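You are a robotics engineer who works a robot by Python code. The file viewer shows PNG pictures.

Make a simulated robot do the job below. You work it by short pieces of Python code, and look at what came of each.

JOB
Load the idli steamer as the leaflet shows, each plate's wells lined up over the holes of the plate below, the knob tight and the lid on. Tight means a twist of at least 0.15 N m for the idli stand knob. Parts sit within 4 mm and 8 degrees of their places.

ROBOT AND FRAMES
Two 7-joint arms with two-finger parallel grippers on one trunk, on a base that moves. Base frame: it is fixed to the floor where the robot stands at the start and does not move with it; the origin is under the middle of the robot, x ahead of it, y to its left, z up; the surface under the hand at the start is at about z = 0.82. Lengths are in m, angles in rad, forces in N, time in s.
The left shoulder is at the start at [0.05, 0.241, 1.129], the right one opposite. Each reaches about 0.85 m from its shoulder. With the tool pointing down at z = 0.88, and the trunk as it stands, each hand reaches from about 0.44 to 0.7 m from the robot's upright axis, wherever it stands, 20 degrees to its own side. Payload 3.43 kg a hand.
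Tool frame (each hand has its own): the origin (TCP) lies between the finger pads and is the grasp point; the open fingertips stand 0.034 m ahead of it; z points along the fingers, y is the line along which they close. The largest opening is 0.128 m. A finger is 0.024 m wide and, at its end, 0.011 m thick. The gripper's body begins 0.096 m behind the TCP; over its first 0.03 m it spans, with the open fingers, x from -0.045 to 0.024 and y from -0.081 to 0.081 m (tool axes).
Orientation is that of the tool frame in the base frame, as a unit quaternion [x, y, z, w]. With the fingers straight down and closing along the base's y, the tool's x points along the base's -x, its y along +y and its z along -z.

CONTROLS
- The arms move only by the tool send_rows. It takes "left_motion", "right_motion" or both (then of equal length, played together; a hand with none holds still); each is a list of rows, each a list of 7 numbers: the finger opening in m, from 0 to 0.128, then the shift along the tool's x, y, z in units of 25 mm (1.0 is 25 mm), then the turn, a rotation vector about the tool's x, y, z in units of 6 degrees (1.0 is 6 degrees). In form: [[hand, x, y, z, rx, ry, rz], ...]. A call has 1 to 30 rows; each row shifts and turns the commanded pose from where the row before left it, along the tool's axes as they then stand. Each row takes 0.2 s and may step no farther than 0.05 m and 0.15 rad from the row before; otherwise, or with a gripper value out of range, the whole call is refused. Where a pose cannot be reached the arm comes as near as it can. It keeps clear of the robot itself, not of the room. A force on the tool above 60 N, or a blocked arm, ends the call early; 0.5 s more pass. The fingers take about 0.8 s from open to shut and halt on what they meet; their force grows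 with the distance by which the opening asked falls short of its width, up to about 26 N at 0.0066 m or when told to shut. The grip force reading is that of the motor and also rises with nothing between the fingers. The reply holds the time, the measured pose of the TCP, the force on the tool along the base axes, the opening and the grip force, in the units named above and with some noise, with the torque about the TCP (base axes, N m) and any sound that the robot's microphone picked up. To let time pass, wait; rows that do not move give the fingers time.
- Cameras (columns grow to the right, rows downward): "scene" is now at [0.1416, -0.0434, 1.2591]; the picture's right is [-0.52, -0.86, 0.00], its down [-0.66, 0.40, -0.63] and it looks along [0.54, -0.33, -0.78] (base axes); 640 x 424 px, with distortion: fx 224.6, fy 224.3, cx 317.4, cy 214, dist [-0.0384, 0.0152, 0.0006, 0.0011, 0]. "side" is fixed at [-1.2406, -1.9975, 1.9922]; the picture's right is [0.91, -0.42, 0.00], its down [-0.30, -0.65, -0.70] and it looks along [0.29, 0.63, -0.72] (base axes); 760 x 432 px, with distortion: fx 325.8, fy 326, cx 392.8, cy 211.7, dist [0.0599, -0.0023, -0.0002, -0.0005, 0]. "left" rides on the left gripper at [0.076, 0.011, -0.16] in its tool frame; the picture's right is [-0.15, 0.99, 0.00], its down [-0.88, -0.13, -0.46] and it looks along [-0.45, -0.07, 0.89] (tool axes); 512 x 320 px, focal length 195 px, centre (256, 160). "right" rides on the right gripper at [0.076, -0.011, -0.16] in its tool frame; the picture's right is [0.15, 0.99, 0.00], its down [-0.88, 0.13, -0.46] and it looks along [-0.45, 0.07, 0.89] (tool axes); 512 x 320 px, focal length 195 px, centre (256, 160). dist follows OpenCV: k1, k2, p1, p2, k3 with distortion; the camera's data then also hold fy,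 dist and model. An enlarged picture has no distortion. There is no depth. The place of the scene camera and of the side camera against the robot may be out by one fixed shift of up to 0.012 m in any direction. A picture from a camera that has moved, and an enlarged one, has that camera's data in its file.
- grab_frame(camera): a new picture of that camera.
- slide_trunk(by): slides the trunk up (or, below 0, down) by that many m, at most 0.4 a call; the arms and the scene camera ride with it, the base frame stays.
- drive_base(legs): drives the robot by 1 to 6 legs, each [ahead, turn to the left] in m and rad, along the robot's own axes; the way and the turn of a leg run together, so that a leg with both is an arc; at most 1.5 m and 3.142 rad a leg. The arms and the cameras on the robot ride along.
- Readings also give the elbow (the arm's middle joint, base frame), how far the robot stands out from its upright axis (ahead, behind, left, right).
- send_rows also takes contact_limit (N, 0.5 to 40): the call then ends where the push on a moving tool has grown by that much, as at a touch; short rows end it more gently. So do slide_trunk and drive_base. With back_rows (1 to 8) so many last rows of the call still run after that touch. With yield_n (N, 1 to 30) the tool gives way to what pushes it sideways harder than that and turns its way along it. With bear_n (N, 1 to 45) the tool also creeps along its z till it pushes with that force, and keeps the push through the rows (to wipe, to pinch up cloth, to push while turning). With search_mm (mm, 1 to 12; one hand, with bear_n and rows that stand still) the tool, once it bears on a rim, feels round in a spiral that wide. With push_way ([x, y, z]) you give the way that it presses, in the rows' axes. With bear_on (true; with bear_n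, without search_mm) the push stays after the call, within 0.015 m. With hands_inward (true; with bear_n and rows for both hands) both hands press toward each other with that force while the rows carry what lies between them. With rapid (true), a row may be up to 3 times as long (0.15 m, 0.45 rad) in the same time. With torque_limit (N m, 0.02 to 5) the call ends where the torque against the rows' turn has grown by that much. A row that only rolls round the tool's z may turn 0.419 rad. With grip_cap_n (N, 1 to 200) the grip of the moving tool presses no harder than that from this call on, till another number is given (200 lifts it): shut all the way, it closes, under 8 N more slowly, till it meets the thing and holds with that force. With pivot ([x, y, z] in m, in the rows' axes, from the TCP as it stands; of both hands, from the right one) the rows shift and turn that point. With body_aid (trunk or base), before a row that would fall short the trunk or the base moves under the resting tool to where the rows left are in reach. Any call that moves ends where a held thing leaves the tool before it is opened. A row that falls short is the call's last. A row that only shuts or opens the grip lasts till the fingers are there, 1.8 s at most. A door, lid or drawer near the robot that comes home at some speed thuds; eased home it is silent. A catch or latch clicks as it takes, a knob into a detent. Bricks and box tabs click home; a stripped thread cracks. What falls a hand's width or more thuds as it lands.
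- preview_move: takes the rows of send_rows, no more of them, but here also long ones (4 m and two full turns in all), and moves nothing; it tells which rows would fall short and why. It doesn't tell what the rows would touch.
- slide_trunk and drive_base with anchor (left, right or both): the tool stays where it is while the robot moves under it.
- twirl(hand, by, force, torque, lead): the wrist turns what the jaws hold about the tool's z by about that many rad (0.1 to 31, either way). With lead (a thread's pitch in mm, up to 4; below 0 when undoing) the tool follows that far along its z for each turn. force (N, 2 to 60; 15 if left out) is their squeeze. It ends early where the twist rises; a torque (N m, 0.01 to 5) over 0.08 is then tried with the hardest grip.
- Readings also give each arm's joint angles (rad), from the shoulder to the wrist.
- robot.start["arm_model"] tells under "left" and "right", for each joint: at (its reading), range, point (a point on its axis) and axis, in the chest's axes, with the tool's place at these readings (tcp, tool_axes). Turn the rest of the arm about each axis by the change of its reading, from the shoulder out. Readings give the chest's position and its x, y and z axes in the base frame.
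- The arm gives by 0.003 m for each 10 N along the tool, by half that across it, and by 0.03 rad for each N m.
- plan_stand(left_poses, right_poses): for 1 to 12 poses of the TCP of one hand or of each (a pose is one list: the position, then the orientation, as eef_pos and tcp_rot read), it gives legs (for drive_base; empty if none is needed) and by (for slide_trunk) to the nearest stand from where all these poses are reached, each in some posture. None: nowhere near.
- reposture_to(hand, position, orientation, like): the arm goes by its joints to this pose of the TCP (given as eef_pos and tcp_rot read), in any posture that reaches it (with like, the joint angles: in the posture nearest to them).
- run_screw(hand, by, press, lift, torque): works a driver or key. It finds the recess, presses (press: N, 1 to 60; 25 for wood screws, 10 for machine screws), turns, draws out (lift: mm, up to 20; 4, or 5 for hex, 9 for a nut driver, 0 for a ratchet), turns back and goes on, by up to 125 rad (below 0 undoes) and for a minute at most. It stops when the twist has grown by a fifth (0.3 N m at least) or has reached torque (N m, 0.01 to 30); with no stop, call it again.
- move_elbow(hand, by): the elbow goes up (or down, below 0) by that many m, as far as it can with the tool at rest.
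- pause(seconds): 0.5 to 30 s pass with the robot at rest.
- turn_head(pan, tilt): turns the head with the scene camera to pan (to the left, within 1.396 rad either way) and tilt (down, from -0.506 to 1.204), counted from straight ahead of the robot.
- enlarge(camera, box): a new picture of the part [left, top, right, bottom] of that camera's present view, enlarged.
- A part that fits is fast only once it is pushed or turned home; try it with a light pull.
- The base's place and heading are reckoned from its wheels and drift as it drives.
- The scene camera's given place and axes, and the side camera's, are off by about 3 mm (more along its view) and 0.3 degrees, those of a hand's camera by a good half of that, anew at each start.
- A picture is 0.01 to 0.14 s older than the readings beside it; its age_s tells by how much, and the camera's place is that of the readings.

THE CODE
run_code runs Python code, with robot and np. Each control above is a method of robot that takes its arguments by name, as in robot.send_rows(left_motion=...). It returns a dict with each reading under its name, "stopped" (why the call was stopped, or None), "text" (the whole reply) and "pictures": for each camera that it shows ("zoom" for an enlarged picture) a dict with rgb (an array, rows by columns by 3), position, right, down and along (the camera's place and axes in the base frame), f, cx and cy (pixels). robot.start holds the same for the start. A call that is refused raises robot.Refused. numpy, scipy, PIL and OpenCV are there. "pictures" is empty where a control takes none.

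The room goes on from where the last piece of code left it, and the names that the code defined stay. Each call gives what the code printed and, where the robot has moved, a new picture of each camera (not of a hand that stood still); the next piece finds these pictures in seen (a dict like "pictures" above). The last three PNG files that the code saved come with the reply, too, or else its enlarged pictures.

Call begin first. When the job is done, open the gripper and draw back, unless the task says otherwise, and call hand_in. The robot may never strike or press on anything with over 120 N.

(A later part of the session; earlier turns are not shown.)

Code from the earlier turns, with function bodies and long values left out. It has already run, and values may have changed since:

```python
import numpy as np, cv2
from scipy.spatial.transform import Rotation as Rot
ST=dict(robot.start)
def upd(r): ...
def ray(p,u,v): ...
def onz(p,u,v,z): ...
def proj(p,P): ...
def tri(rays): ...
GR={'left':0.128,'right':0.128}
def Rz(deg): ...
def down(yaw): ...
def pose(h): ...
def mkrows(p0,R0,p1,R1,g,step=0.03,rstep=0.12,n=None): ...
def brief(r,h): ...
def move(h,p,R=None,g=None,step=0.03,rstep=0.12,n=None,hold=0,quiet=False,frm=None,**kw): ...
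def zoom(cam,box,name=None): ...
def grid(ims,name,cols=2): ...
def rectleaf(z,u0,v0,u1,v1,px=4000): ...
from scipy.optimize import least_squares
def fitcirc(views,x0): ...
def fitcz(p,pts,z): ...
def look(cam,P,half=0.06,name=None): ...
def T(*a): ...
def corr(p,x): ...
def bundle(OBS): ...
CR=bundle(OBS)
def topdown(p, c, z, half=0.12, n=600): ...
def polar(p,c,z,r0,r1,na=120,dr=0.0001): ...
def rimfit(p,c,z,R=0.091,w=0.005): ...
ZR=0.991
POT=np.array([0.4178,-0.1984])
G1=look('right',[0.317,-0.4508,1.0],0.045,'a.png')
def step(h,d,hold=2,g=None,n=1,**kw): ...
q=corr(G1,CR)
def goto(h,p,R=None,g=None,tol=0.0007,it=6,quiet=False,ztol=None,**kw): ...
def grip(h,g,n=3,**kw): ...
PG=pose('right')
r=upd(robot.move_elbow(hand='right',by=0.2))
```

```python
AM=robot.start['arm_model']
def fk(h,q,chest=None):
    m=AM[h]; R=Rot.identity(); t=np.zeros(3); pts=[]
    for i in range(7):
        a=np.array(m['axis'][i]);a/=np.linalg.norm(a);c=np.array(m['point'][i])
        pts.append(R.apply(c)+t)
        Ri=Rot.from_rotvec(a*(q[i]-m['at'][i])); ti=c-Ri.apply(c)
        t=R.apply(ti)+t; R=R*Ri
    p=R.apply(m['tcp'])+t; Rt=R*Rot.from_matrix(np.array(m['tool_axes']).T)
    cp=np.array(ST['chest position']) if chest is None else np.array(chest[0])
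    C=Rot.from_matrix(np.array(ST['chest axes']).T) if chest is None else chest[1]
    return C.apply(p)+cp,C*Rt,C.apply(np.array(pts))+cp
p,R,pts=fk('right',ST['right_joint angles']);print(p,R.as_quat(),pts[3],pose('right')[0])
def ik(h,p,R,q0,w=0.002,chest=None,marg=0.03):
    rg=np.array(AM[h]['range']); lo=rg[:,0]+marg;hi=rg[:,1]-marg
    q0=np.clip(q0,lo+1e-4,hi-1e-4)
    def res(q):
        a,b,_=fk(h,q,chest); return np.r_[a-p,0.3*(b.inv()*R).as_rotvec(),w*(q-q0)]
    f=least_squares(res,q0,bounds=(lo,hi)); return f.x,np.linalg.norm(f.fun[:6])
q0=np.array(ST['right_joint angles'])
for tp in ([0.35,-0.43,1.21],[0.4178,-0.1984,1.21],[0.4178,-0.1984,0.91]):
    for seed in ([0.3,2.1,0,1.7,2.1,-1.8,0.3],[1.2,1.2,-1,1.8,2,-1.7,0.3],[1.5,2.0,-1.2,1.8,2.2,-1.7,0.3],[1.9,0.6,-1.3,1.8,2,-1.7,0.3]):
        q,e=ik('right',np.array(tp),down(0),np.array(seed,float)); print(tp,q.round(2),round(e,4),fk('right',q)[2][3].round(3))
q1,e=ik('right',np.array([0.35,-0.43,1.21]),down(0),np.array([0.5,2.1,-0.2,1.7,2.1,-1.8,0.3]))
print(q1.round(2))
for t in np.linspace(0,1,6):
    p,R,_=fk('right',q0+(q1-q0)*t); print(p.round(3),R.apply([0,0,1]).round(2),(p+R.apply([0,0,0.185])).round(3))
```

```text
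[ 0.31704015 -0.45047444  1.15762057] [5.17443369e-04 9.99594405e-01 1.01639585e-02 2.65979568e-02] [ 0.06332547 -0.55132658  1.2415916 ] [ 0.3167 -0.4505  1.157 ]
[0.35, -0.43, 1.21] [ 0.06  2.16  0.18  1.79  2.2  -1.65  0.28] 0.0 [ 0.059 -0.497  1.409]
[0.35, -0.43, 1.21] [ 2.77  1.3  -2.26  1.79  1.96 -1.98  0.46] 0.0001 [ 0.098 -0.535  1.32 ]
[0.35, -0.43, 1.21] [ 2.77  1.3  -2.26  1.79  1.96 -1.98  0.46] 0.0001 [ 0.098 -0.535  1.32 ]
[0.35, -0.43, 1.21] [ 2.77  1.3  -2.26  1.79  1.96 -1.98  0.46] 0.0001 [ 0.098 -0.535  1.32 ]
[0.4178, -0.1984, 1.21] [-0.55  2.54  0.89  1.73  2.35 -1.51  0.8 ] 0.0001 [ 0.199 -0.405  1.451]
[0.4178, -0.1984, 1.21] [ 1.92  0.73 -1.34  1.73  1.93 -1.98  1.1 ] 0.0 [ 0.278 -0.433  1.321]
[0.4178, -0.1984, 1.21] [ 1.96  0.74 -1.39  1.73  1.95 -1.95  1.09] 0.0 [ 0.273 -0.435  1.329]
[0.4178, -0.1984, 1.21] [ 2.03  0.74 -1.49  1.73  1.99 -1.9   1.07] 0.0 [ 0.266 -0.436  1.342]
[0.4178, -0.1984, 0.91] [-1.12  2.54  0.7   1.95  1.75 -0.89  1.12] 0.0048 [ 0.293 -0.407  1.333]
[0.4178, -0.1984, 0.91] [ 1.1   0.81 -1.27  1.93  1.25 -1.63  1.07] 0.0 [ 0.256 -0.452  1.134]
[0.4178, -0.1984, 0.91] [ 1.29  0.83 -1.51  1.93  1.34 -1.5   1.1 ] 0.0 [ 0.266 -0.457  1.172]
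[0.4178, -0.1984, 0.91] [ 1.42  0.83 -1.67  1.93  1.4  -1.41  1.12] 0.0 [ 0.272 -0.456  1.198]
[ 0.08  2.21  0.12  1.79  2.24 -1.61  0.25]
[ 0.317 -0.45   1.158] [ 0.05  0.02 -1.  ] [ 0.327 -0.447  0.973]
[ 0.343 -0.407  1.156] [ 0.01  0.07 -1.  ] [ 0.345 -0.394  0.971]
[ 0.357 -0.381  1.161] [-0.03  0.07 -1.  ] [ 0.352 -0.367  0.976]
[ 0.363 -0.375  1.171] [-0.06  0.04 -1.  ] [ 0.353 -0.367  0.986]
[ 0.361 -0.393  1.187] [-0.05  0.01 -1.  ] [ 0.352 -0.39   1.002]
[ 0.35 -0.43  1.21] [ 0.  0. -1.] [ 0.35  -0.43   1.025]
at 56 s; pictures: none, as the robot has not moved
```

```python
def showpath(h,q0,q1,L=0.185,n=7):
    for t in np.linspace(0,1,n):
        p,R,pts=fk(h,q0+(q1-q0)*t); print('  ',p.round(3),R.apply([0,0,1]).round(2),(p+R.apply([0,0,L])).round(3),'elb',pts[3].round(2))
for tp,seed in (([0.33,-0.50,1.21],[0.1,2.1,0.2,1.7,2.1,-1.8,0.3]),([0.34,-0.47,1.15],[2.2,1.4,-1.7,1.9,1.8,-1.9,0.4])):
    q1,e=ik('right',np.array(tp),down(0),np.array(seed)); print(q1.round(2),e); showpath('right',q0,q1)
```

```text
[ 0.21  1.98  0.1   1.68  2.02 -1.83  0.15] 8.580248905737852e-06
   [ 0.317 -0.45   1.158] [ 0.05  0.02 -1.  ] [ 0.327 -0.447  0.973] elb [ 0.06 -0.55  1.24]
   [ 0.334 -0.435  1.158] [ 0.03  0.05 -1.  ] [ 0.338 -0.426  0.973] elb [ 0.08 -0.55  1.25]
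   [ 0.346 -0.428  1.162] [ 0.    0.05 -1.  ] [ 0.346 -0.418  0.978] elb [ 0.09 -0.55  1.27]
   [ 0.352 -0.43   1.171] [-0.02  0.04 -1.  ] [ 0.349 -0.423  0.986] elb [ 0.1  -0.54  1.29]
   [ 0.353 -0.444  1.182] [-0.02  0.02 -1.  ] [ 0.349 -0.441  0.998] elb [ 0.09 -0.54  1.32]
   [ 0.346 -0.468  1.196] [-0.02  0.   -1.  ] [ 0.343 -0.467  1.011] elb [ 0.07 -0.53  1.34]
   [ 0.33 -0.5   1.21] [-0. -0. -1.] [ 0.33  -0.5    1.025] elb [ 0.04 -0.52  1.36]
[ 2.76  1.49 -2.32  1.85  1.78 -1.98  0.36] 0.00019368369839706777
   [ 0.317 -0.45   1.158] [ 0.05  0.02 -1.  ] [ 0.327 -0.447  0.973] elb [ 0.06 -0.55  1.24]
   [ 0.32  -0.453  1.15 ] [ 0.04  0.05 -1.  ] [ 0.328 -0.444  0.966] elb [ 0.06 -0.55  1.24]
   [ 0.326 -0.451  1.143] [ 0.03  0.07 -1.  ] [ 0.332 -0.438  0.959] elb [ 0.07 -0.55  1.23]
   [ 0.334 -0.447  1.14 ] [ 0.02  0.08 -1.  ] [ 0.339 -0.432  0.956] elb [ 0.08 -0.55  1.23]
   [ 0.342 -0.446  1.141] [ 0.01  0.06 -1.  ] [ 0.344 -0.435  0.956] elb [ 0.09 -0.55  1.24]
   [ 0.344 -0.454  1.145] [ 0.01  0.03 -1.  ] [ 0.346 -0.448  0.961] elb [ 0.09 -0.55  1.25]
   [ 0.34 -0.47  1.15] [ 0.  0. -1.] [ 0.34  -0.47   0.965] elb [ 0.08 -0.55  1.26]
at 56 s; pictures: none, as the robot has not moved
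```

```python
for tp in ([0.42,-0.44,1.19],[0.45,-0.44,1.2],[0.40,-0.40,1.21]):
    q1,e=ik('right',np.array(tp),down(0),np.array([2.0,1.2,-1.6,1.6,1.9,-1.85,0.5])); print(q1.round(2),e); showpath('right',q0,q1)
```

```text
[ 2.17  1.21 -1.73  1.56  1.79 -1.98  0.38] 1.3094312579279145e-05
   [ 0.317 -0.45   1.158] [ 0.05  0.02 -1.  ] [ 0.327 -0.447  0.973] elb [ 0.06 -0.55  1.24]
   [ 0.317 -0.466  1.144] [ 0.05  0.11 -0.99] [ 0.326 -0.446  0.96 ] elb [ 0.05 -0.55  1.22]
   [ 0.33  -0.462  1.125] [ 0.04  0.21 -0.98] [ 0.337 -0.422  0.945] elb [ 0.07 -0.55  1.2 ]
   [ 0.357 -0.441  1.115] [ 0.01  0.28 -0.96] [ 0.36  -0.389  0.937] elb [ 0.1  -0.55  1.19]
   [ 0.388 -0.418  1.122] [-0.02  0.27 -0.96] [ 0.385 -0.368  0.943] elb [ 0.13 -0.54  1.2 ]
   [ 0.412 -0.412  1.147] [-0.02  0.16 -0.99] [ 0.408 -0.382  0.965] elb [ 0.16 -0.53  1.25]
   [ 0.42 -0.44  1.19] [ 0.  0. -1.] [ 0.42  -0.44   1.005] elb [ 0.16 -0.52  1.3 ]
[ 2.13  1.11 -1.7   1.41  1.77 -1.98  0.33] 1.32511397728095e-05
   [ 0.317 -0.45   1.158] [ 0.05  0.02 -1.  ] [ 0.327 -0.447  0.973] elb [ 0.06 -0.55  1.24]
   [ 0.316 -0.473  1.141] [ 0.05  0.13 -0.99] [ 0.325 -0.449  0.958] elb [ 0.05 -0.55  1.22]
   [ 0.332 -0.47   1.117] [ 0.04  0.26 -0.96] [ 0.34  -0.422  0.938] elb [ 0.06 -0.55  1.19]
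   [ 0.366 -0.445  1.102] [ 0.01  0.35 -0.94] [ 0.368 -0.381  0.929] elb [ 0.1  -0.54  1.18]
   [ 0.406 -0.416  1.11 ] [-0.03  0.33 -0.94] [ 0.4   -0.354  0.935] elb [ 0.15 -0.53  1.19]
   [ 0.438 -0.407  1.142] [-0.04  0.21 -0.98] [ 0.431 -0.369  0.961] elb [ 0.18 -0.52  1.24]
   [ 0.45 -0.44  1.2 ] [ 0.  0. -1.] [ 0.45  -0.44   1.015] elb [ 0.18 -0.51  1.31]
[ 2.31  1.18 -1.82  1.67  1.9  -1.98  0.52] 2.1054547967173365e-05
   [ 0.317 -0.45   1.158] [ 0.05  0.02 -1.  ] [ 0.327 -0.447  0.973] elb [ 0.06 -0.55  1.24]
   [ 0.314 -0.459  1.145] [ 0.05  0.12 -0.99] [ 0.323 -0.437  0.961] elb [ 0.05 -0.55  1.22]
   [ 0.327 -0.445  1.129] [ 0.04  0.24 -0.97] [ 0.334 -0.401  0.949] elb [ 0.07 -0.55  1.2 ]
   [ 0.353 -0.415  1.124] [ 0.01  0.31 -0.95] [ 0.354 -0.358  0.948] elb [ 0.1  -0.54  1.19]
   [ 0.38  -0.384  1.137] [-0.02  0.29 -0.96] [ 0.375 -0.33   0.96 ] elb [ 0.14 -0.54  1.21]
   [ 0.398 -0.374  1.167] [-0.03  0.17 -0.99] [ 0.393 -0.342  0.984] elb [ 0.17 -0.53  1.26]
   [ 0.4  -0.4   1.21] [ 0.  0. -1.] [ 0.4   -0.4    1.025] elb [ 0.15 -0.52  1.32]
at 56 s; pictures: none, as the robot has not moved
```

```python
def repost(h,p,R,q):
    r=upd(robot.reposture_to(hand=h,position=[float(a) for a in p],orientation=[float(a) for a in R.as_quat()],like=[float(a) for a in q])); brief(r,h); print(ST[h+'_joint angles'],ST[h+'_elbow']); return r
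q1,e=ik('right',np.array([0.33,-0.5,1.21]),down(0),np.array([0.3,2.0,0.0,1.7,2.1,-1.8,0.3]))
r=repost('right',[0.33,-0.5,1.21],down(0),q1)
rows=mkrows(*pose('right'),[POT[0],POT[1],1.21],down(8.3),0.0)+mkrows([POT[0],POT[1],1.21],down(8.3),[POT[0],POT[1],1.005],down(8.3),0.0)
print(robot.preview_move(right_motion=rows)['text'])
```

```text
Traceback (most recent call last):
  File "code25", line 5, in <module>
    r=repost('right',[0.33,-0.5,1.21],down(0),q1)
  File "code25", line 3, in repost
    r=upd(robot.reposture_to(hand=h,position=[float(a) for a in p],orientation=[float(a) for a in R.as_quat()],like=[float(a) for a in q])); brief(r,h); print(ST[h+'_joint angles'],ST[h+'_elbow']); return r
          ~~~~~~~~~~~~~~~~~~^^^^^^^^^^^^^^^^^^^^^^^^^^^^^^^^^^^^^^^^^^^^^^^^^^^^^^^^^^^^^^^^^^^^^^^^^^^^^^^^^^^^^^^^^^^^^^^^^^^^^^^^^^^^^^
Refused: it found no way there; nothing moved
at 56 s; pictures: scene, side
```

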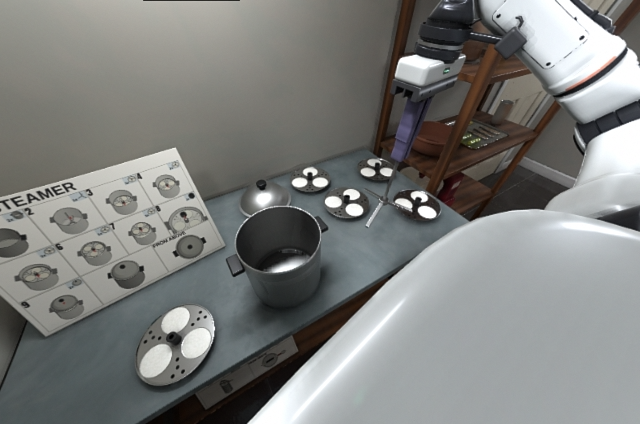

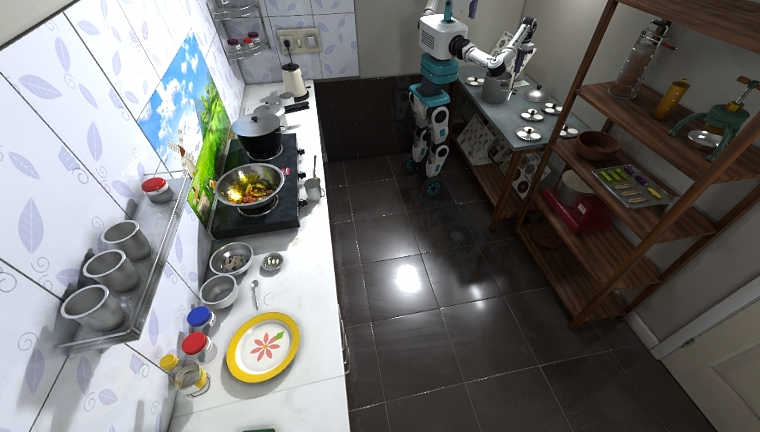

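```python
tp=[0.305,-0.47,1.11]
print(robot.preview_move(right_motion=mkrows(*pose('right'),tp,down(0),0.0))['text'])
r=move('right',tp,down(0),step=0.015,hold=2); print(ST['right_joint angles'],ST['right_elbow'],ST['chest position'])
q0=np.array(ST['right_joint angles'])
q1,e=ik('right',np.array([0.33,-0.5,1.21]),down(0),np.array([0.3,2.0,0.0,1.7,2.1,-1.8,0.3]));showpath('right',q0,q1)
```

```text
right hand would fall short: row 1, 2 (row 1: joint 1, 6 at its end (1 is at the shoulder); short by 0.025 m and 0.035 rad; another posture of the arm reaches the last pose; with body_aid the robot looks for a place from which the rows are in reach)
right p [ 0.3167 -0.4505  1.157 ] yaw -0.1 z [ 0.052  0.022 -0.998] F [0.1, 1.2, -2.3] T [-0.02, -0.01, 0.0] op 0.0073 gf 25.8 stop None t 56.3
   > right hand out of reach, approached as far as the arm can: row 1 (row 1: joint 1, 6 at its end (1 is at the shoulder); short by 0.014 m and 0.017 rad)
   > right joints allow a turn about the tool's z of: [0.0, 0.0]
   > stops so far: 2
[-1.182, 1.557, 1.744, 1.976, 1.803, -2.028, 0.452] [0.0631, -0.5478, 1.2433] [0.0004, 0.0001, 1.2327]
   [ 0.317 -0.45   1.158] [ 0.05  0.02 -1.  ] [ 0.327 -0.447  0.973] elb [ 0.06 -0.55  1.24]
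   [ 0.335 -0.432  1.157] [ 0.02  0.05 -1.  ] [ 0.339 -0.422  0.972] elb [ 0.08 -0.55  1.25]
   [ 0.348 -0.423  1.161] [-0.    0.06 -1.  ] [ 0.347 -0.413  0.976] elb [ 0.1  -0.55  1.27]
   [ 0.355 -0.425  1.169] [-0.02  0.04 -1.  ] [ 0.35  -0.418  0.985] elb [ 0.1  -0.54  1.3 ]
   [ 0.355 -0.439  1.181] [-0.03  0.02 -1.  ] [ 0.349 -0.436  0.996] elb [ 0.09 -0.53  1.33]
   [ 0.348 -0.465  1.195] [-0.03  0.   -1.  ] [ 0.343 -0.465  1.01 ] elb [ 0.07 -0.53  1.35]
   [ 0.33 -0.5   1.21] [ 0. -0. -1.] [ 0.33  -0.5    1.025] elb [ 0.04 -0.52  1.37]
at 56 s; pictures: scene, side
```

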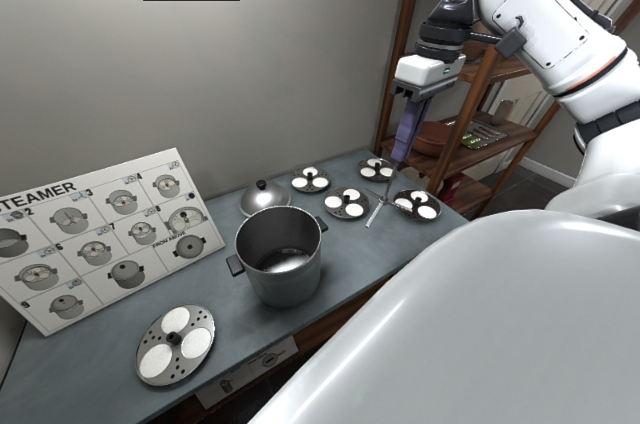

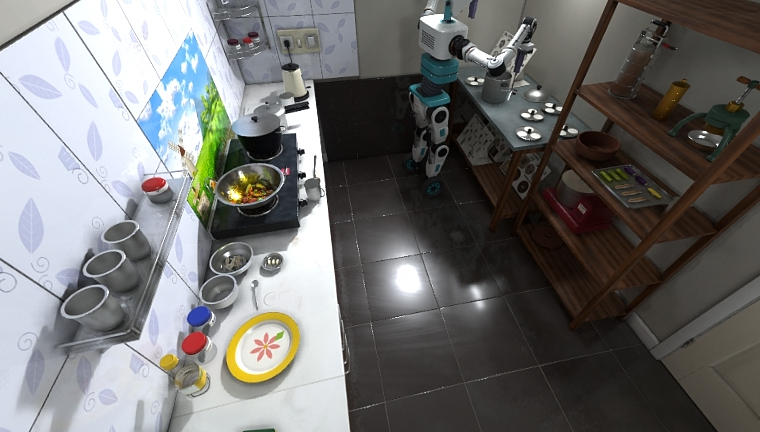

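```python
for i in range(6):
    for sg in (1,-1):
        for mag in (0.2,1.0):
            row=[0.0]+[0.0]*6; row[1+i]=sg*mag
            t=robot.preview_move(right_motion=[row]*3)['text']; print(i,sg*mag,t[:150])
```

```text
0 0.2 right hand would fall short: row 1, 2, 3 (row 1: joint 1, 6 at its end (1 is at the shoulder); short by 0.005 m and 0.0 rad; another posture of the ar
0 1.0 right hand would fall short: row 1, 2, 3 (row 1: joint 1, 6 at its end (1 is at the shoulder); short by 0.025 m and 0.0 rad; another posture of the ar
0 -0.2 right hand would fall short: row 1, 2, 3 (row 1: joint 1, 6 at its end (1 is at the shoulder); short by 0.005 m and 0.0 rad; another posture of the ar
0 -1.0 right hand would fall short: row 1, 2, 3 (row 1: joint 1, 6 at its end (1 is at the shoulder); short by 0.025 m and 0.0 rad; another posture of the ar
1 0.2 right hand would fall short: row 1, 2, 3 (row 1: joint 1, 6 at its end (1 is at the shoulder); short by 0.005 m and 0.0 rad; another posture of the ar
1 1.0 right hand would fall short: row 1, 2, 3 (row 1: joint 1, 6 at its end (1 is at the shoulder); short by 0.025 m and 0.0 rad; another posture of the ar
1 -0.2 right hand would fall short: row 1, 2, 3 (row 1: joint 1, 6 at its end (1 is at the shoulder); short by 0.005 m and 0.0 rad; another posture of the ar
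1 -1.0 right hand would fall short: row 1, 2, 3 (row 1: joint 1, 6 at its end (1 is at the shoulder); short by 0.025 m and 0.0 rad; another posture of the ar
2 0.2 right hand would fall short: row 1, 2, 3 (row 1: joint 1, 6 at its end (1 is at the shoulder); short by 0.004 m and 0.0 rad; another posture of the ar
2 1.0 every row is in reach
2 -0.2 right hand would fall short: row 1, 2, 3 (row 1: joint 1, 6 at its end (1 is at the shoulder); short by 0.006 m and 0.0 rad; another posture of the ar
2 -1.0 right hand would fall short: row 1, 2, 3 (row 1: joint 1, 6 at its end (1 is at the shoulder); short by 0.026 m and 0.0 rad; another posture of the ar
3 0.2 every row is in reach
3 1.0 right hand would fall short: row 1, 2, 3 (row 1: joint 1, 6 at its end (1 is at the shoulder); short by 0.0 m and 0.105 rad; another posture of the ar
3 -0.2 every row is in reach
3 -1.0 right hand would fall short: row 1, 2, 3 (row 1: joint 1, 6 at its end (1 is at the shoulder); short by 0.0 m and 0.105 rad; another posture of the ar
4 0.2 every row is in reach
4 1.0 right hand would fall short: row 1, 2, 3 (row 1: joint 1, 6 at its end (1 is at the shoulder); short by 0.0 m and 0.105 rad; another posture of the ar
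4 -0.2 every row is in reach
4 -1.0 every row is in reach
5 0.2 every row is in reach
5 1.0 right hand would fall short: row 1, 2, 3 (row 1: joint 1, 6 at its end (1 is at the shoulder); short by 0.0 m and 0.105 rad; another posture of the ar
5 -0.2 every row is in reach
5 -1.0 right hand would fall short: row 1, 2, 3 (row 1: joint 1, 6 at its end (1 is at the shoulder); short by 0.0 m and 0.105 rad; another posture of the ar
at 56 s; pictures: scene, side
```

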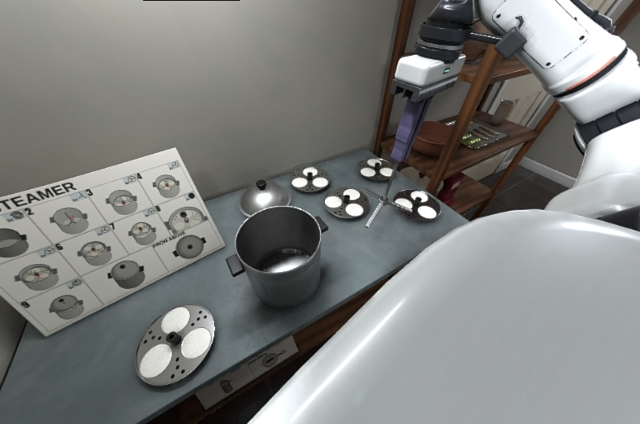

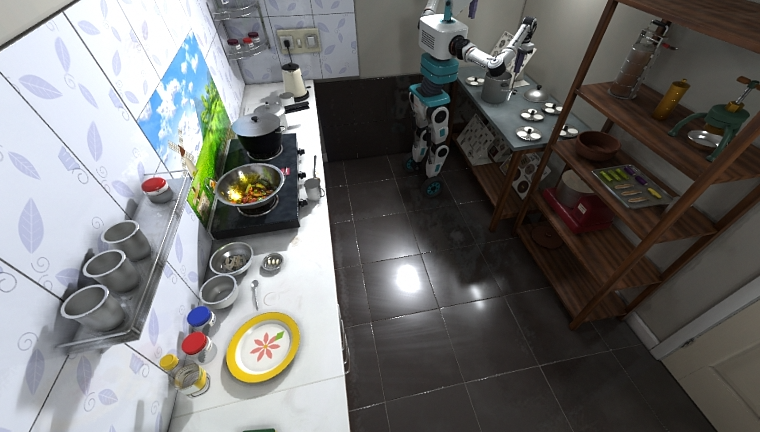

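```python
r=upd(robot.send_rows(right_motion=[[0.0,0,0,1,0,0,0]]*2+[[0.0,0,0,0,0,0,0]]*2)); brief(r,'right'); print(ST['right_joint angles'],ST['right_elbow'],ST['chest position'])
q0=np.array(ST['right_joint angles'])
q1,e=ik('right',np.array([0.33,-0.5,1.21]),down(0),np.array([0.3,2.0,0.0,1.7,2.1,-1.8,0.3]));showpath('right',q0,q1)
```

```text
right p [ 0.3181 -0.4484  1.1076] yaw -0.1 z [ 0.052  0.02  -0.998] F [0.3, -0.2, -2.1] T [0.01, 0.02, 0.0] op 0.0073 gf 26.0 stop None t 58.0
   > right joints allow a turn about the tool's z of: [2.443, -3.316]
   > stops so far: 2
[-1.182, 1.491, 1.59, 2.051, 1.735, -1.89, 0.431] [0.045, -0.5495, 1.2292] [0.0004, 0.0, 1.2327]
   [ 0.318 -0.449  1.108] [ 0.05  0.02 -1.  ] [ 0.328 -0.445  0.923] elb [ 0.05 -0.55  1.23]
   [ 0.337 -0.43   1.112] [ 0.02  0.06 -1.  ] [ 0.34  -0.419  0.928] elb [ 0.07 -0.55  1.24]
   [ 0.349 -0.422  1.123] [-0.01  0.07 -1.  ] [ 0.348 -0.409  0.938] elb [ 0.09 -0.55  1.26]
   [ 0.357 -0.425  1.139] [-0.03  0.05 -1.  ] [ 0.351 -0.416  0.954] elb [ 0.1  -0.54  1.29]
   [ 0.357 -0.44   1.16 ] [-0.04  0.02 -1.  ] [ 0.351 -0.435  0.975] elb [ 0.09 -0.54  1.32]
   [ 0.349 -0.466  1.184] [-0.03  0.   -1.  ] [ 0.344 -0.465  0.999] elb [ 0.07 -0.53  1.35]
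   [ 0.33 -0.5   1.21] [ 0. -0. -1.] [ 0.33  -0.5    1.025] elb [ 0.04 -0.52  1.37]
at 58 s; pictures: scene, right, side
```

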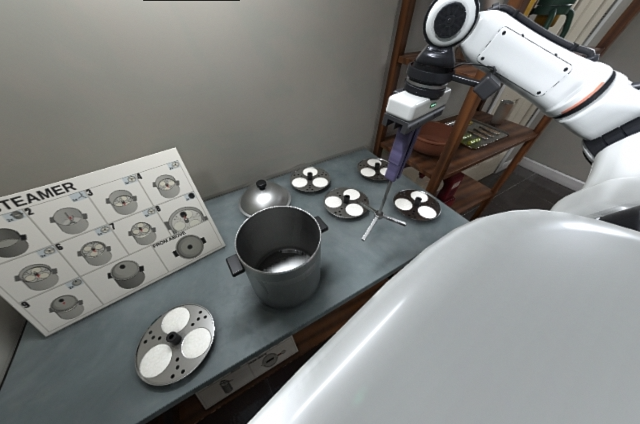

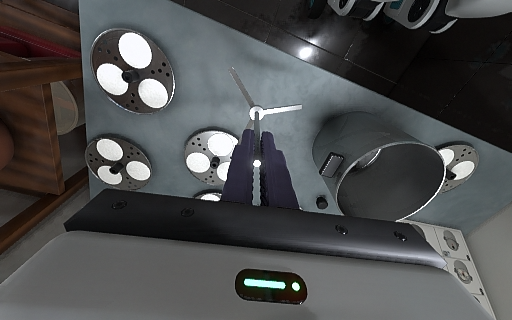

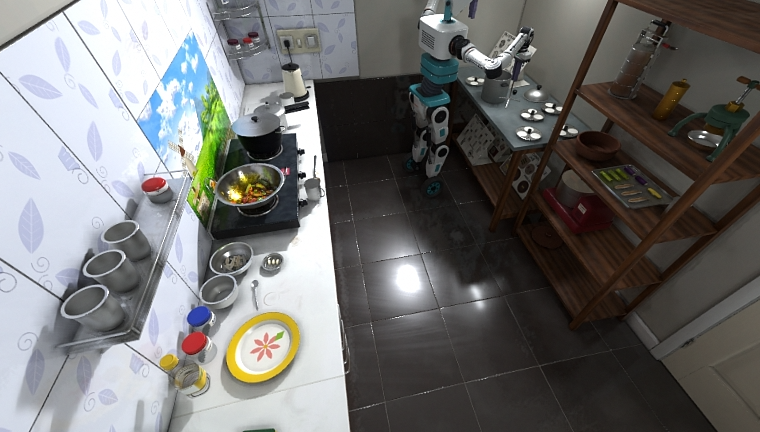

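```python
tp=np.array([0.35,-0.47,1.12])
q1,e=ik('right',tp,down(0),np.array([1.7,1.35,-1.4,1.9,1.75,-1.85,0.4]),w=0.01);print(q1.round(2),e);showpath('right',q0,q1)
try: r=repost('right',tp,down(0),q1)
except robot.Refused as ex: print(ex)
```

```text
[ 1.75  1.52 -1.35  1.86  1.7  -1.95  0.36] 6.779046516124854e-05
   [ 0.318 -0.449  1.108] [ 0.05  0.02 -1.  ] [ 0.328 -0.445  0.923] elb [ 0.05 -0.55  1.23]
   [ 0.325 -0.447  1.103] [ 0.04  0.05 -1.  ] [ 0.333 -0.437  0.919] elb [ 0.05 -0.55  1.22]
   [ 0.334 -0.444  1.102] [ 0.03  0.06 -1.  ] [ 0.34  -0.433  0.917] elb [ 0.06 -0.55  1.22]
   [ 0.341 -0.445  1.104] [ 0.03  0.06 -1.  ] [ 0.346 -0.434  0.919] elb [ 0.07 -0.55  1.22]
   [ 0.347 -0.449  1.108] [ 0.02  0.04 -1.  ] [ 0.35  -0.441  0.923] elb [ 0.08 -0.55  1.23]
   [ 0.35  -0.458  1.114] [ 0.01  0.02 -1.  ] [ 0.352 -0.454  0.929] elb [ 0.08 -0.55  1.24]
   [ 0.35 -0.47  1.12] [-0. -0. -1.] [ 0.35  -0.47   0.935] elb [ 0.08 -0.55  1.24]
it found no way there; nothing moved
at 58 s; pictures: scene, side
```

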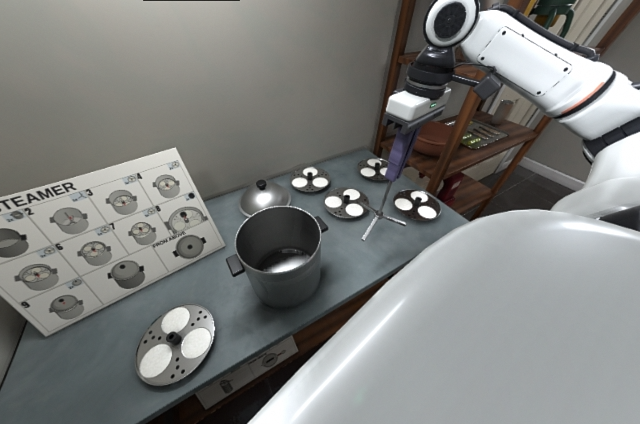

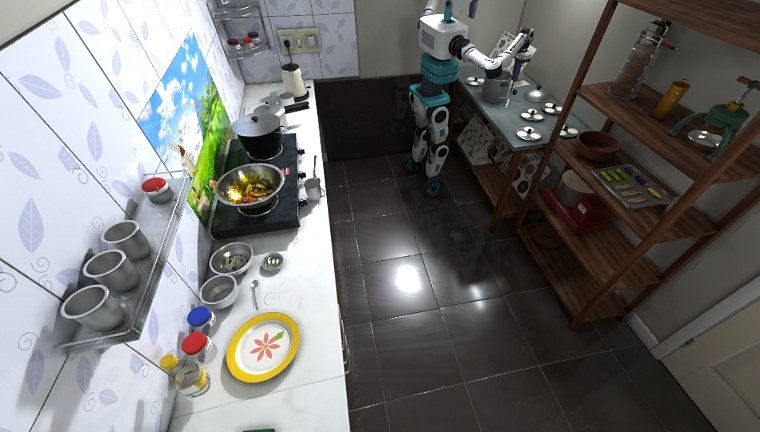

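```python
r=upd(robot.move_elbow(hand='right',by=0.12)); brief(r,'right')
print(ST['right_joint angles'],ST['right_elbow'],ST['chest position'])
```

```text
right p [ 0.318  -0.4484  1.1076] yaw -0.1 z [ 0.052  0.02  -0.998] F [0.4, 1.0, -2.4] T [-0.02, -0.01, -0.01] op 0.0073 gf 26.0 stop None t 58.5
   > right hand out of reach, approached as far as the arm can: row 1
   > stops so far: 2
[-1.182, 1.489, 1.59, 2.051, 1.737, -1.89, 0.431] [0.045, -0.5495, 1.2292] [0.0004, 0.0, 1.2327]
at 59 s; pictures: scene, side
```

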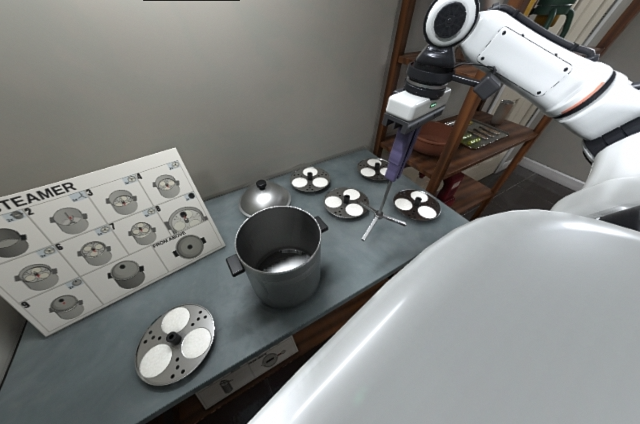

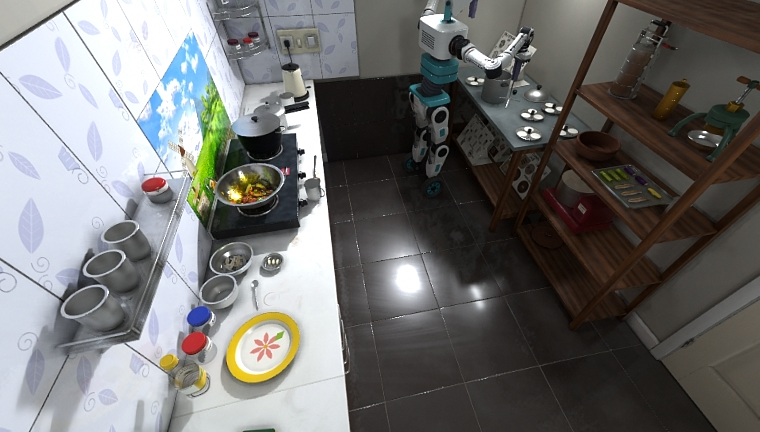

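```python
r=upd(robot.move_elbow(hand='right',by=-0.04)); brief(r,'right')
print(ST['right_joint angles'],ST['right_elbow'],ST['chest position'])
```

```text
right p [ 0.3182 -0.4484  1.1075] yaw -0.3 z [ 0.052  0.02  -0.998] F [0.5, 0.2, -1.5] T [-0.02, 0.03, 0.0] op 0.0073 gf 25.9 stop None t 60.5
   > stops so far: 2
[-0.264, 1.457, 0.749, 2.044, 1.696, -1.995, 0.449] [0.0584, -0.5496, 1.2036] [-0.0, -0.0006, 1.2266]
at 61 s; pictures: scene, side
```

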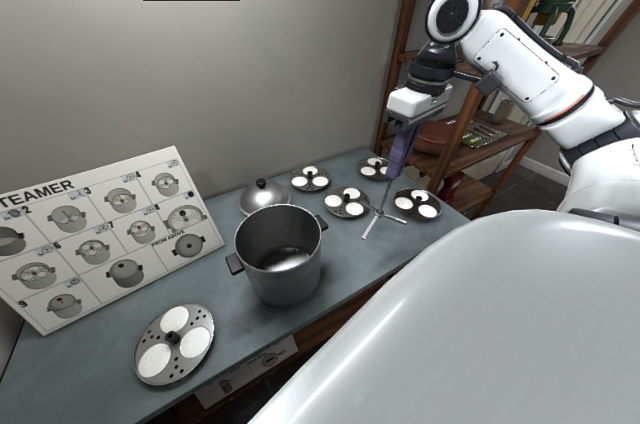

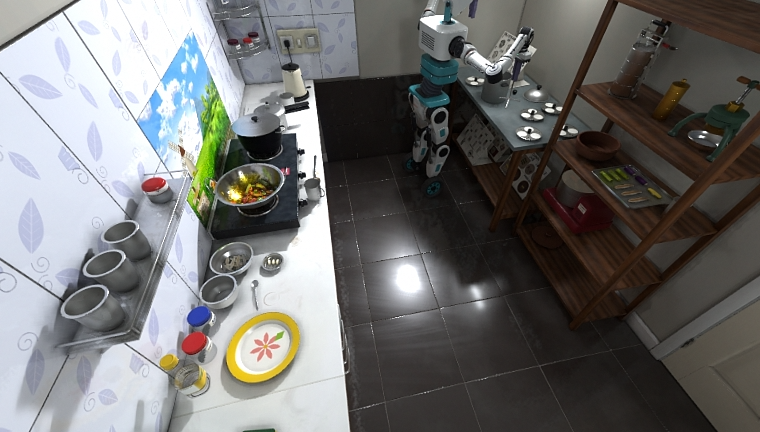

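```python
def path(h,wps,g=None,step=0.025,rstep=0.12):
    p0,R0=pose(h); rows=[]
    if g is None: g=GR[h]
    for p,R in wps:
        rows+=mkrows(p0,R0,p,R,g,step,rstep); p0,R0=np.array(p,float),R
    return rows
def prev(h,wps,**kw):
    rows=path(h,wps,step=0.04,rstep=0.14,**kw)
    t=robot.preview_move(**{h+'_motion':rows[:30]})['text']; print('preview',len(rows),t); return t.startswith('every')
def J(h): print('   q',ST[h+'_joint angles'],'elbow',ST[h+'_elbow'],'chest',ST['chest position'])
wp=[([0.42,-0.47,1.105],down(0)),([0.43,-0.42,1.205],down(0)),([POT[0],POT[1],1.205],down(8.3)),([POT[0],POT[1],1.005],down(8.3))]
ok=prev('right',wp)
r=move('right',*wp[0],step=0.015,hold=2);J('right')
prev('right',wp[1:])
```

```text
preview 18 every row is in reach
right p [ 0.4201 -0.4721  1.1074] yaw 0.2 z [ 0.004  0.002 -1.   ] F [0.9, -1.0, -1.9] T [0.02, 0.0, -0.03] op 0.0073 gf 26.5 stop None t 63.3
   > right joints allow a turn about the tool's z of: [2.793, -3.142]
   > stops so far: 2
   q [-0.522, 1.939, 0.63, 1.6, 1.894, -1.632, 0.241] elbow [0.1255, -0.5262, 1.3179] chest [-0.0008, -0.0011, 1.2196]
preview 15 every row is in reach
at 63 s; pictures: scene, right, side
```

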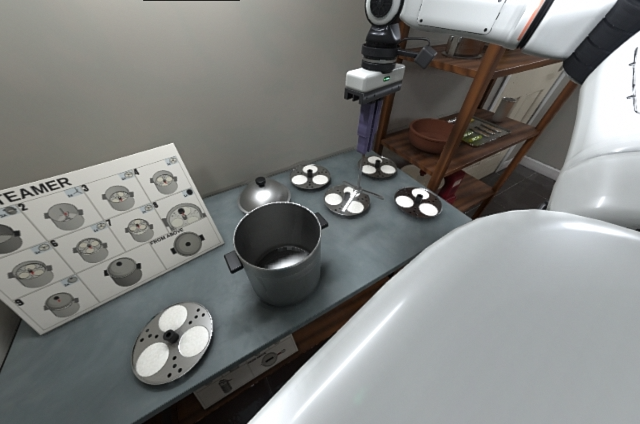

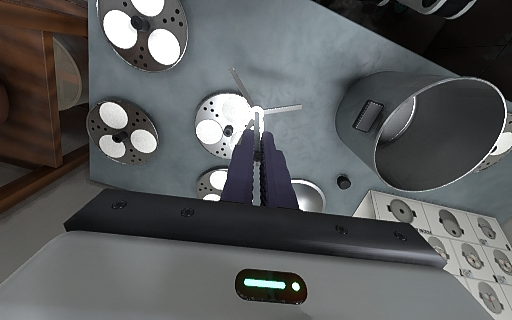

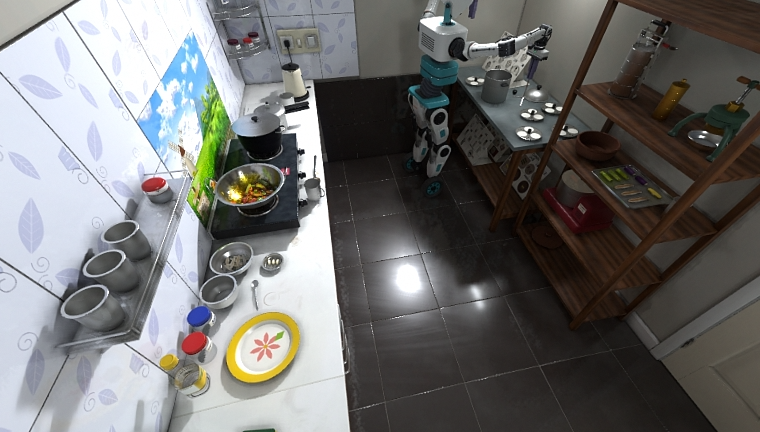

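```python
r=move('right',[0.43,-0.44,1.21],down(0),step=0.02,hold=1);J('right')
if not r['stopped'] and pose('right')[0][2]>1.2:
    r=goto('right',[POT[0],POT[1],1.21],down(8.3),step=0.02);J('right')
H1=look('right',[POT[0],POT[1],1.0],0.11,'a.png')
H1s=look('scene',[POT[0],POT[1],1.05],0.14,'b.png')
```

```text
right p [ 0.4312 -0.4412  1.2086] yaw -0.1 z [-0.004  0.    -1.   ] F [-0.8, -0.2, -1.4] T [0.02, -0.02, 0.01] op 0.0073 gf 26.3 stop None t 65.0
   > right joints allow a turn about the tool's z of: [2.967, -3.316]
   > stops so far: 2
   q [-0.464, 2.157, 0.716, 1.419, 2.07, -1.799, 0.241] elbow [0.1442, -0.4908, 1.3703] chest [-0.0014, -0.0009, 1.2114]
right p [ 0.4178 -0.1985  1.2101] yaw 8.5 z [ 0.  0. -1.] F [-0.1, 0.2, -1.4] T [-0.01, 0.02, -0.02] op 0.0073 gf 26.1 stop None t 72.8
   > right joints allow a turn about the tool's z of: [2.269, -3.84]
   > stops so far: 2
   elbow [0.2093, -0.4116, 1.4135] err [ 0.  -0.1  0.1]
   q [-0.63, 2.498, 1.056, 1.676, 2.286, -1.635, 0.71] elbow [0.2093, -0.4116, 1.4135] chest [-0.0006, 0.0005, 1.2119]
at 73 s; pictures: scene, right, side, a.png, b.png
```

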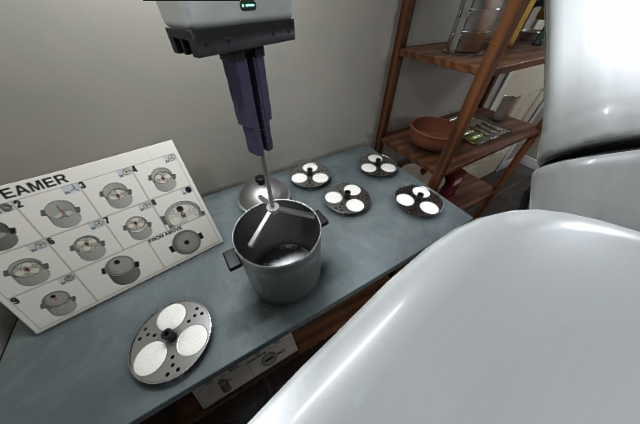

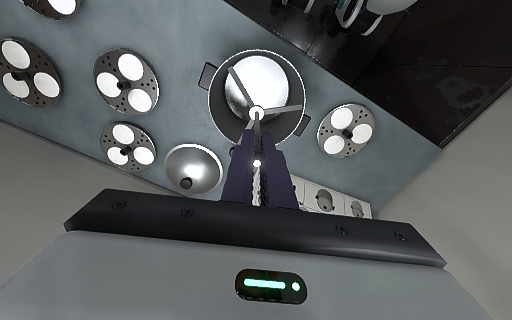

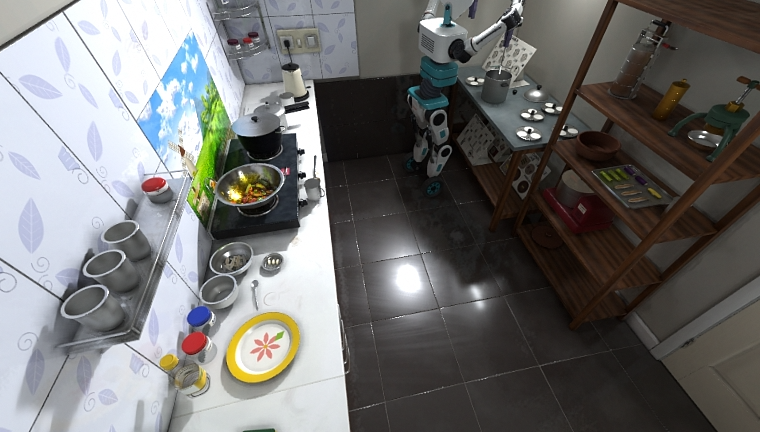

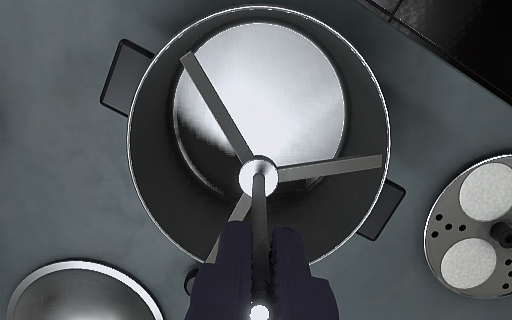

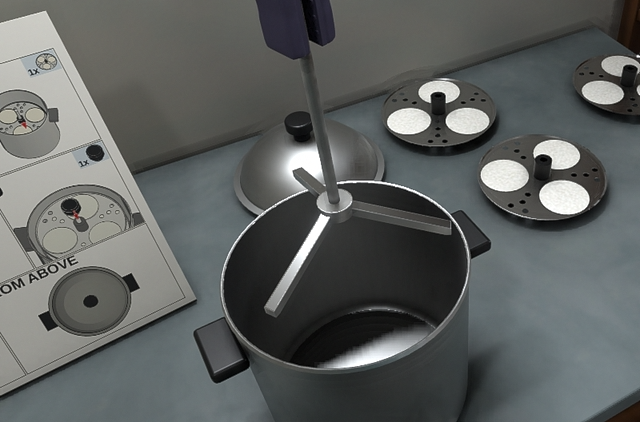

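```python
q=corr(H1,CR); dz=pose('right')[0][2]-1.0051
print(rimfit(q,POT,ZR),onz(q,258,178,0.854+dz),onz(q,382,161,0.825+dz),onz(q,186,54,0.825+dz))
if prev('right',[([POT[0],POT[1],1.005],down(8.3))]):
    for z in (1.16,1.11,1.06,1.025):
        r=move('right',[POT[0],POT[1],z],down(8.3),step=0.01,hold=1,contact_limit=4);J('right')
        if r['stopped'] or np.linalg.norm(pose('right')[0][:2]-POT)>0.005: break
H2=look('right',[POT[0],POT[1],0.93],0.12,'a.png')
```

```text
(array([ 0.4173, -0.1987]), np.float64(0.0913), 103) [ 0.41698671 -0.19909084  1.059     ] [ 0.39091898 -0.1249464   1.03      ] [ 0.36663332 -0.25775737  1.03      ]
preview 6 every row is in reach
right p [ 0.4181 -0.197   1.1594] yaw 8.0 z [ 0.  0. -1.] F [-0.2, -0.4, -2.0] T [-0.01, -0.01, 0.01] op 0.0073 gf 26.2 stop None t 75.3
   > right joints allow a turn about the tool's z of: [2.269, -3.84]
   > stops so far: 2
   q [-0.7, 2.459, 1.028, 1.792, 2.21, -1.518, 0.768] elbow [0.2197, -0.4255, 1.399] chest [0.0003, -0.0011, 1.2127]
right p [ 0.4183 -0.1989  1.1085] yaw 8.4 z [ 0.002  0.    -1.   ] F [-0.4, 0.4, -2.1] T [0.0, 0.02, -0.01] op 0.0073 gf 25.8 stop None t 77.7
   > right joints allow a turn about the tool's z of: [2.269, -3.84]
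   > stops so far: 2
   q [-0.757, 2.44, 0.972, 1.874, 2.136, -1.403, 0.792] elbow [0.2272, -0.4287, 1.3825] chest [0.0003, -0.001, 1.2126]
right p [ 0.4165 -0.1983  1.0618] yaw 8.4 z [ 0.  0. -1.] F [0.3, -0.8, -1.4] T [0.02, 0.01, -0.04] op 0.0073 gf 26.1 stop None t 80.2
   > right joints allow a turn about the tool's z of: [2.269, -3.84]
   > stops so far: 2
   q [-0.82, 2.442, 0.915, 1.937, 2.059, -1.29, 0.831] elbow [0.2393, -0.4264, 1.3747] chest [0.0002, -0.0009, 1.2126]
right p [ 0.4189 -0.199   1.0253] yaw 8.4 z [ 0.002  0.    -1.   ] F [0.2, -0.1, -1.4] T [0.0, -0.02, 0.0] op 0.0073 gf 26.2 stop None t 82.0
   > right joints allow a turn about the tool's z of: [2.094, -3.84]
   > stops so far: 2
   q [-0.897, 2.438, 0.89, 1.955, 1.981, -1.22, 0.855] elbow [0.2513, -0.4285, 1.3561] chest [0.0008, -0.0001, 1.2116]
at 82 s; pictures: scene, right, side, a.png
```

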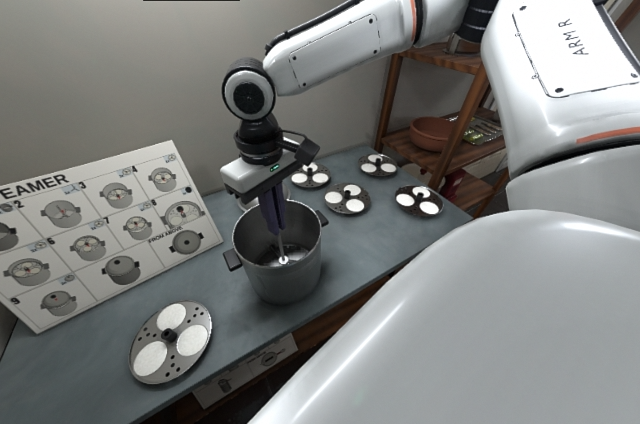

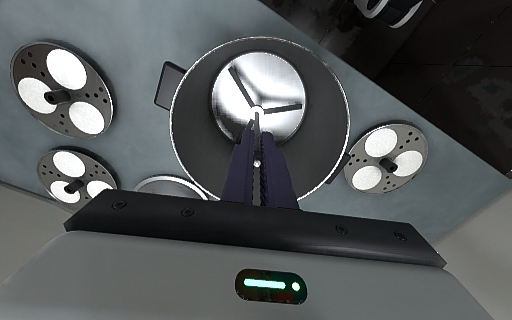

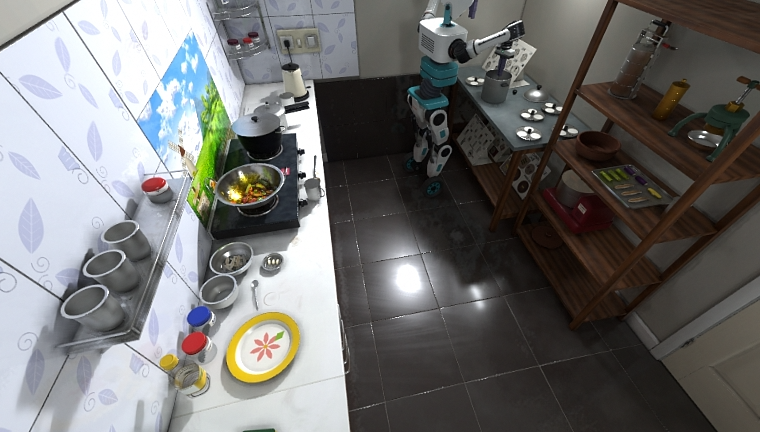

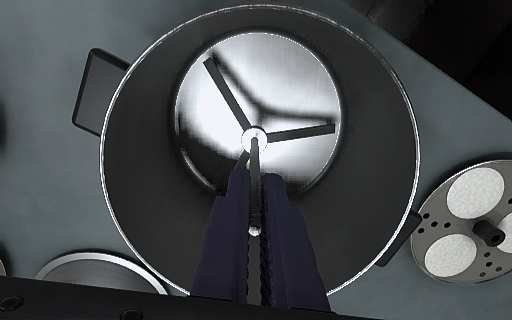

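```python
q=corr(H2,CR); dz=pose('right')[0][2]-1.0051
print(rimfit(q,POT,ZR),onz(q,255,140,0.854+dz))
r=goto('right',[POT[0],POT[1],1.013],down(8.3),step=0.005,contact_limit=4)
p=pose('right')[0]
r=step('right',[0,0,-0.012],n=8,hold=0,contact_limit=3); brief(r,'right')
r=upd(robot.pause(seconds=1)); brief(r,'right')
H3=look('right',[POT[0],POT[1],0.93],0.12,'a.png')
```

```text
(array([ 0.4177, -0.1987]), np.float64(0.0922), 89) [ 0.41784146 -0.2007653   0.8742    ]
right p [ 0.4175 -0.1984  1.0126] yaw 8.1 z [-0.002 -0.004 -1.   ] F [0.4, -0.2, -2.4] T [0.0, -0.01, -0.04] op 0.0073 gf 26.3 stop None t 88.0
   > right joints allow a turn about the tool's z of: [2.094, -3.84]
   > stops so far: 2
   elbow [0.2539, -0.4255, 1.3517] err [-0.3  0.  -0.4]
right p [ 0.4177 -0.1993  1.0107] yaw 8.1 z [-0.002 -0.004 -1.   ] F [0.4, -0.2, -2.0] T [0.0, 0.03, -0.02] op 0.0073 gf 26.1 stop stopped in row 5 (right hand): the force on the tool changed by as much as was asked; the commanded pose now lies on the row's line, as far along as the tool got t 89.5
   > right joints allow a turn about the tool's z of: [2.094, -3.84]
   > stops so far: 2
   > stopped in row 5 (right hand): the force on the tool changed by as much as was asked; the commanded pose now lies on the row's line, as far along as the tool got
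right p [ 0.4178 -0.1992  1.0107] yaw 8.1 z [-0.002 -0.004 -1.   ] F [1.0, 0.2, -1.9] T [0.01, 0.01, -0.03] op 0.0073 gf 25.7 stop None t 90.5
   > stops so far: 2
at 91 s; pictures: scene, right, side, a.png
```

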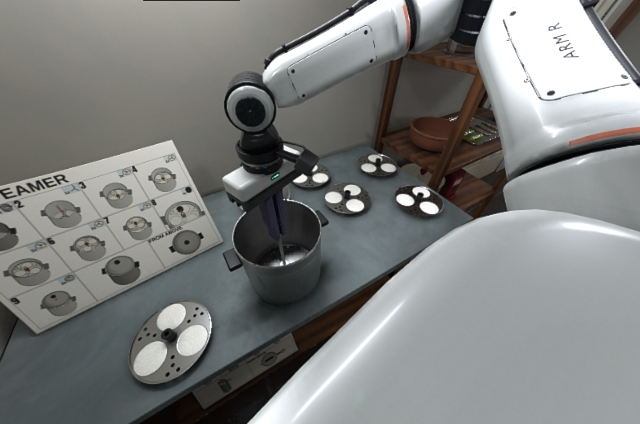

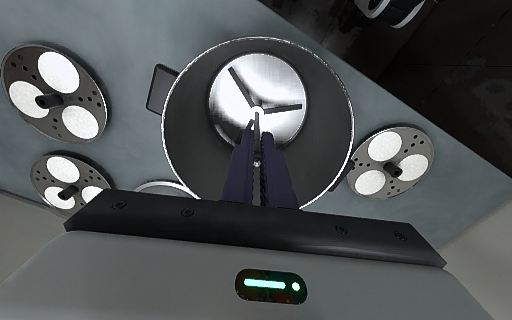

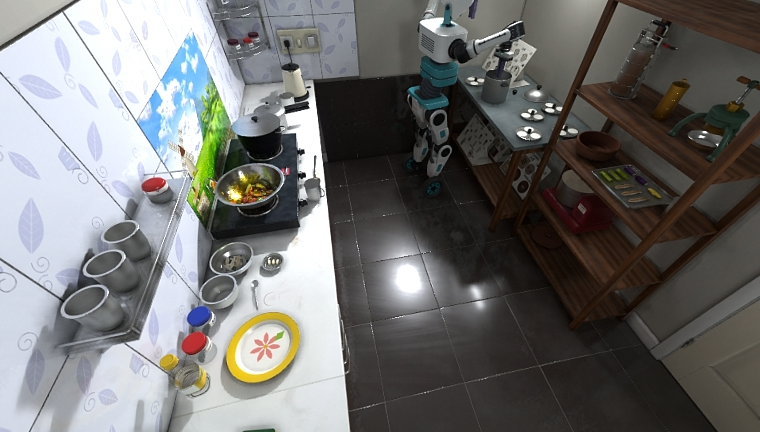

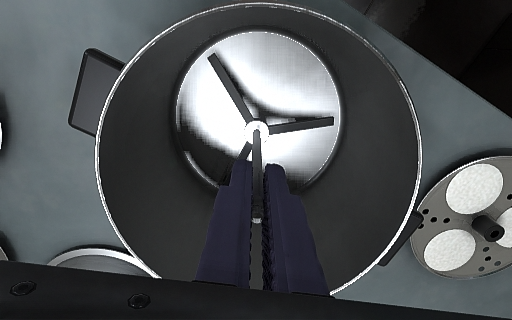

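```python
q=corr(H3,CR); dz=pose('right')[0][2]-1.0051
print(rimfit(q,POT,ZR),onz(q,257,132,0.854+dz))
r=goto('right',[POT[0],POT[1]+0.0007,1.011],down(8.3),step=0.005,tol=0.0006)
for i in range(6):
    step('right',[0,0,-0.0008]); r=upd(robot.pause(seconds=0.6)); print(ST['right_eef_pos'],ST['right_ft_force'],ST['right_ft_torque'])
    if ST['right_ft_force'][2]>-0.3: break
```

```text
(array([ 0.4172, -0.1992]), np.float64(0.0925), 90) [ 0.41477117 -0.20023616  0.8596    ]
right p [ 0.4177 -0.1977  1.0104] yaw 8.3 z [ 0.002  0.002 -1.   ] F [-0.8, -0.3, -1.8] T [0.01, 0.01, 0.01] op 0.0073 gf 26.0 stop None t 92.1
   > right joints allow a turn about the tool's z of: [2.094, -3.84]
   > stops so far: 2
   elbow [0.2545, -0.4282, 1.3512] err [-0.1  0.  -0.6]
[0.4177, -0.1977, 1.0102] [1.2, 0.4, -2.5] [0.0, -0.01, 0.0]
[0.4177, -0.1965, 1.0102] [-0.2, 0.8, -1.8] [0.01, 0.0, -0.02]
[0.4179, -0.1973, 1.008] [-0.1, -0.1, -1.2] [0.02, 0.0, -0.02]
[0.4179, -0.197, 1.0078] [-0.1, 1.4, 2.6] [-0.04, -0.01, -0.03]
at 97 s; pictures: scene, side
```

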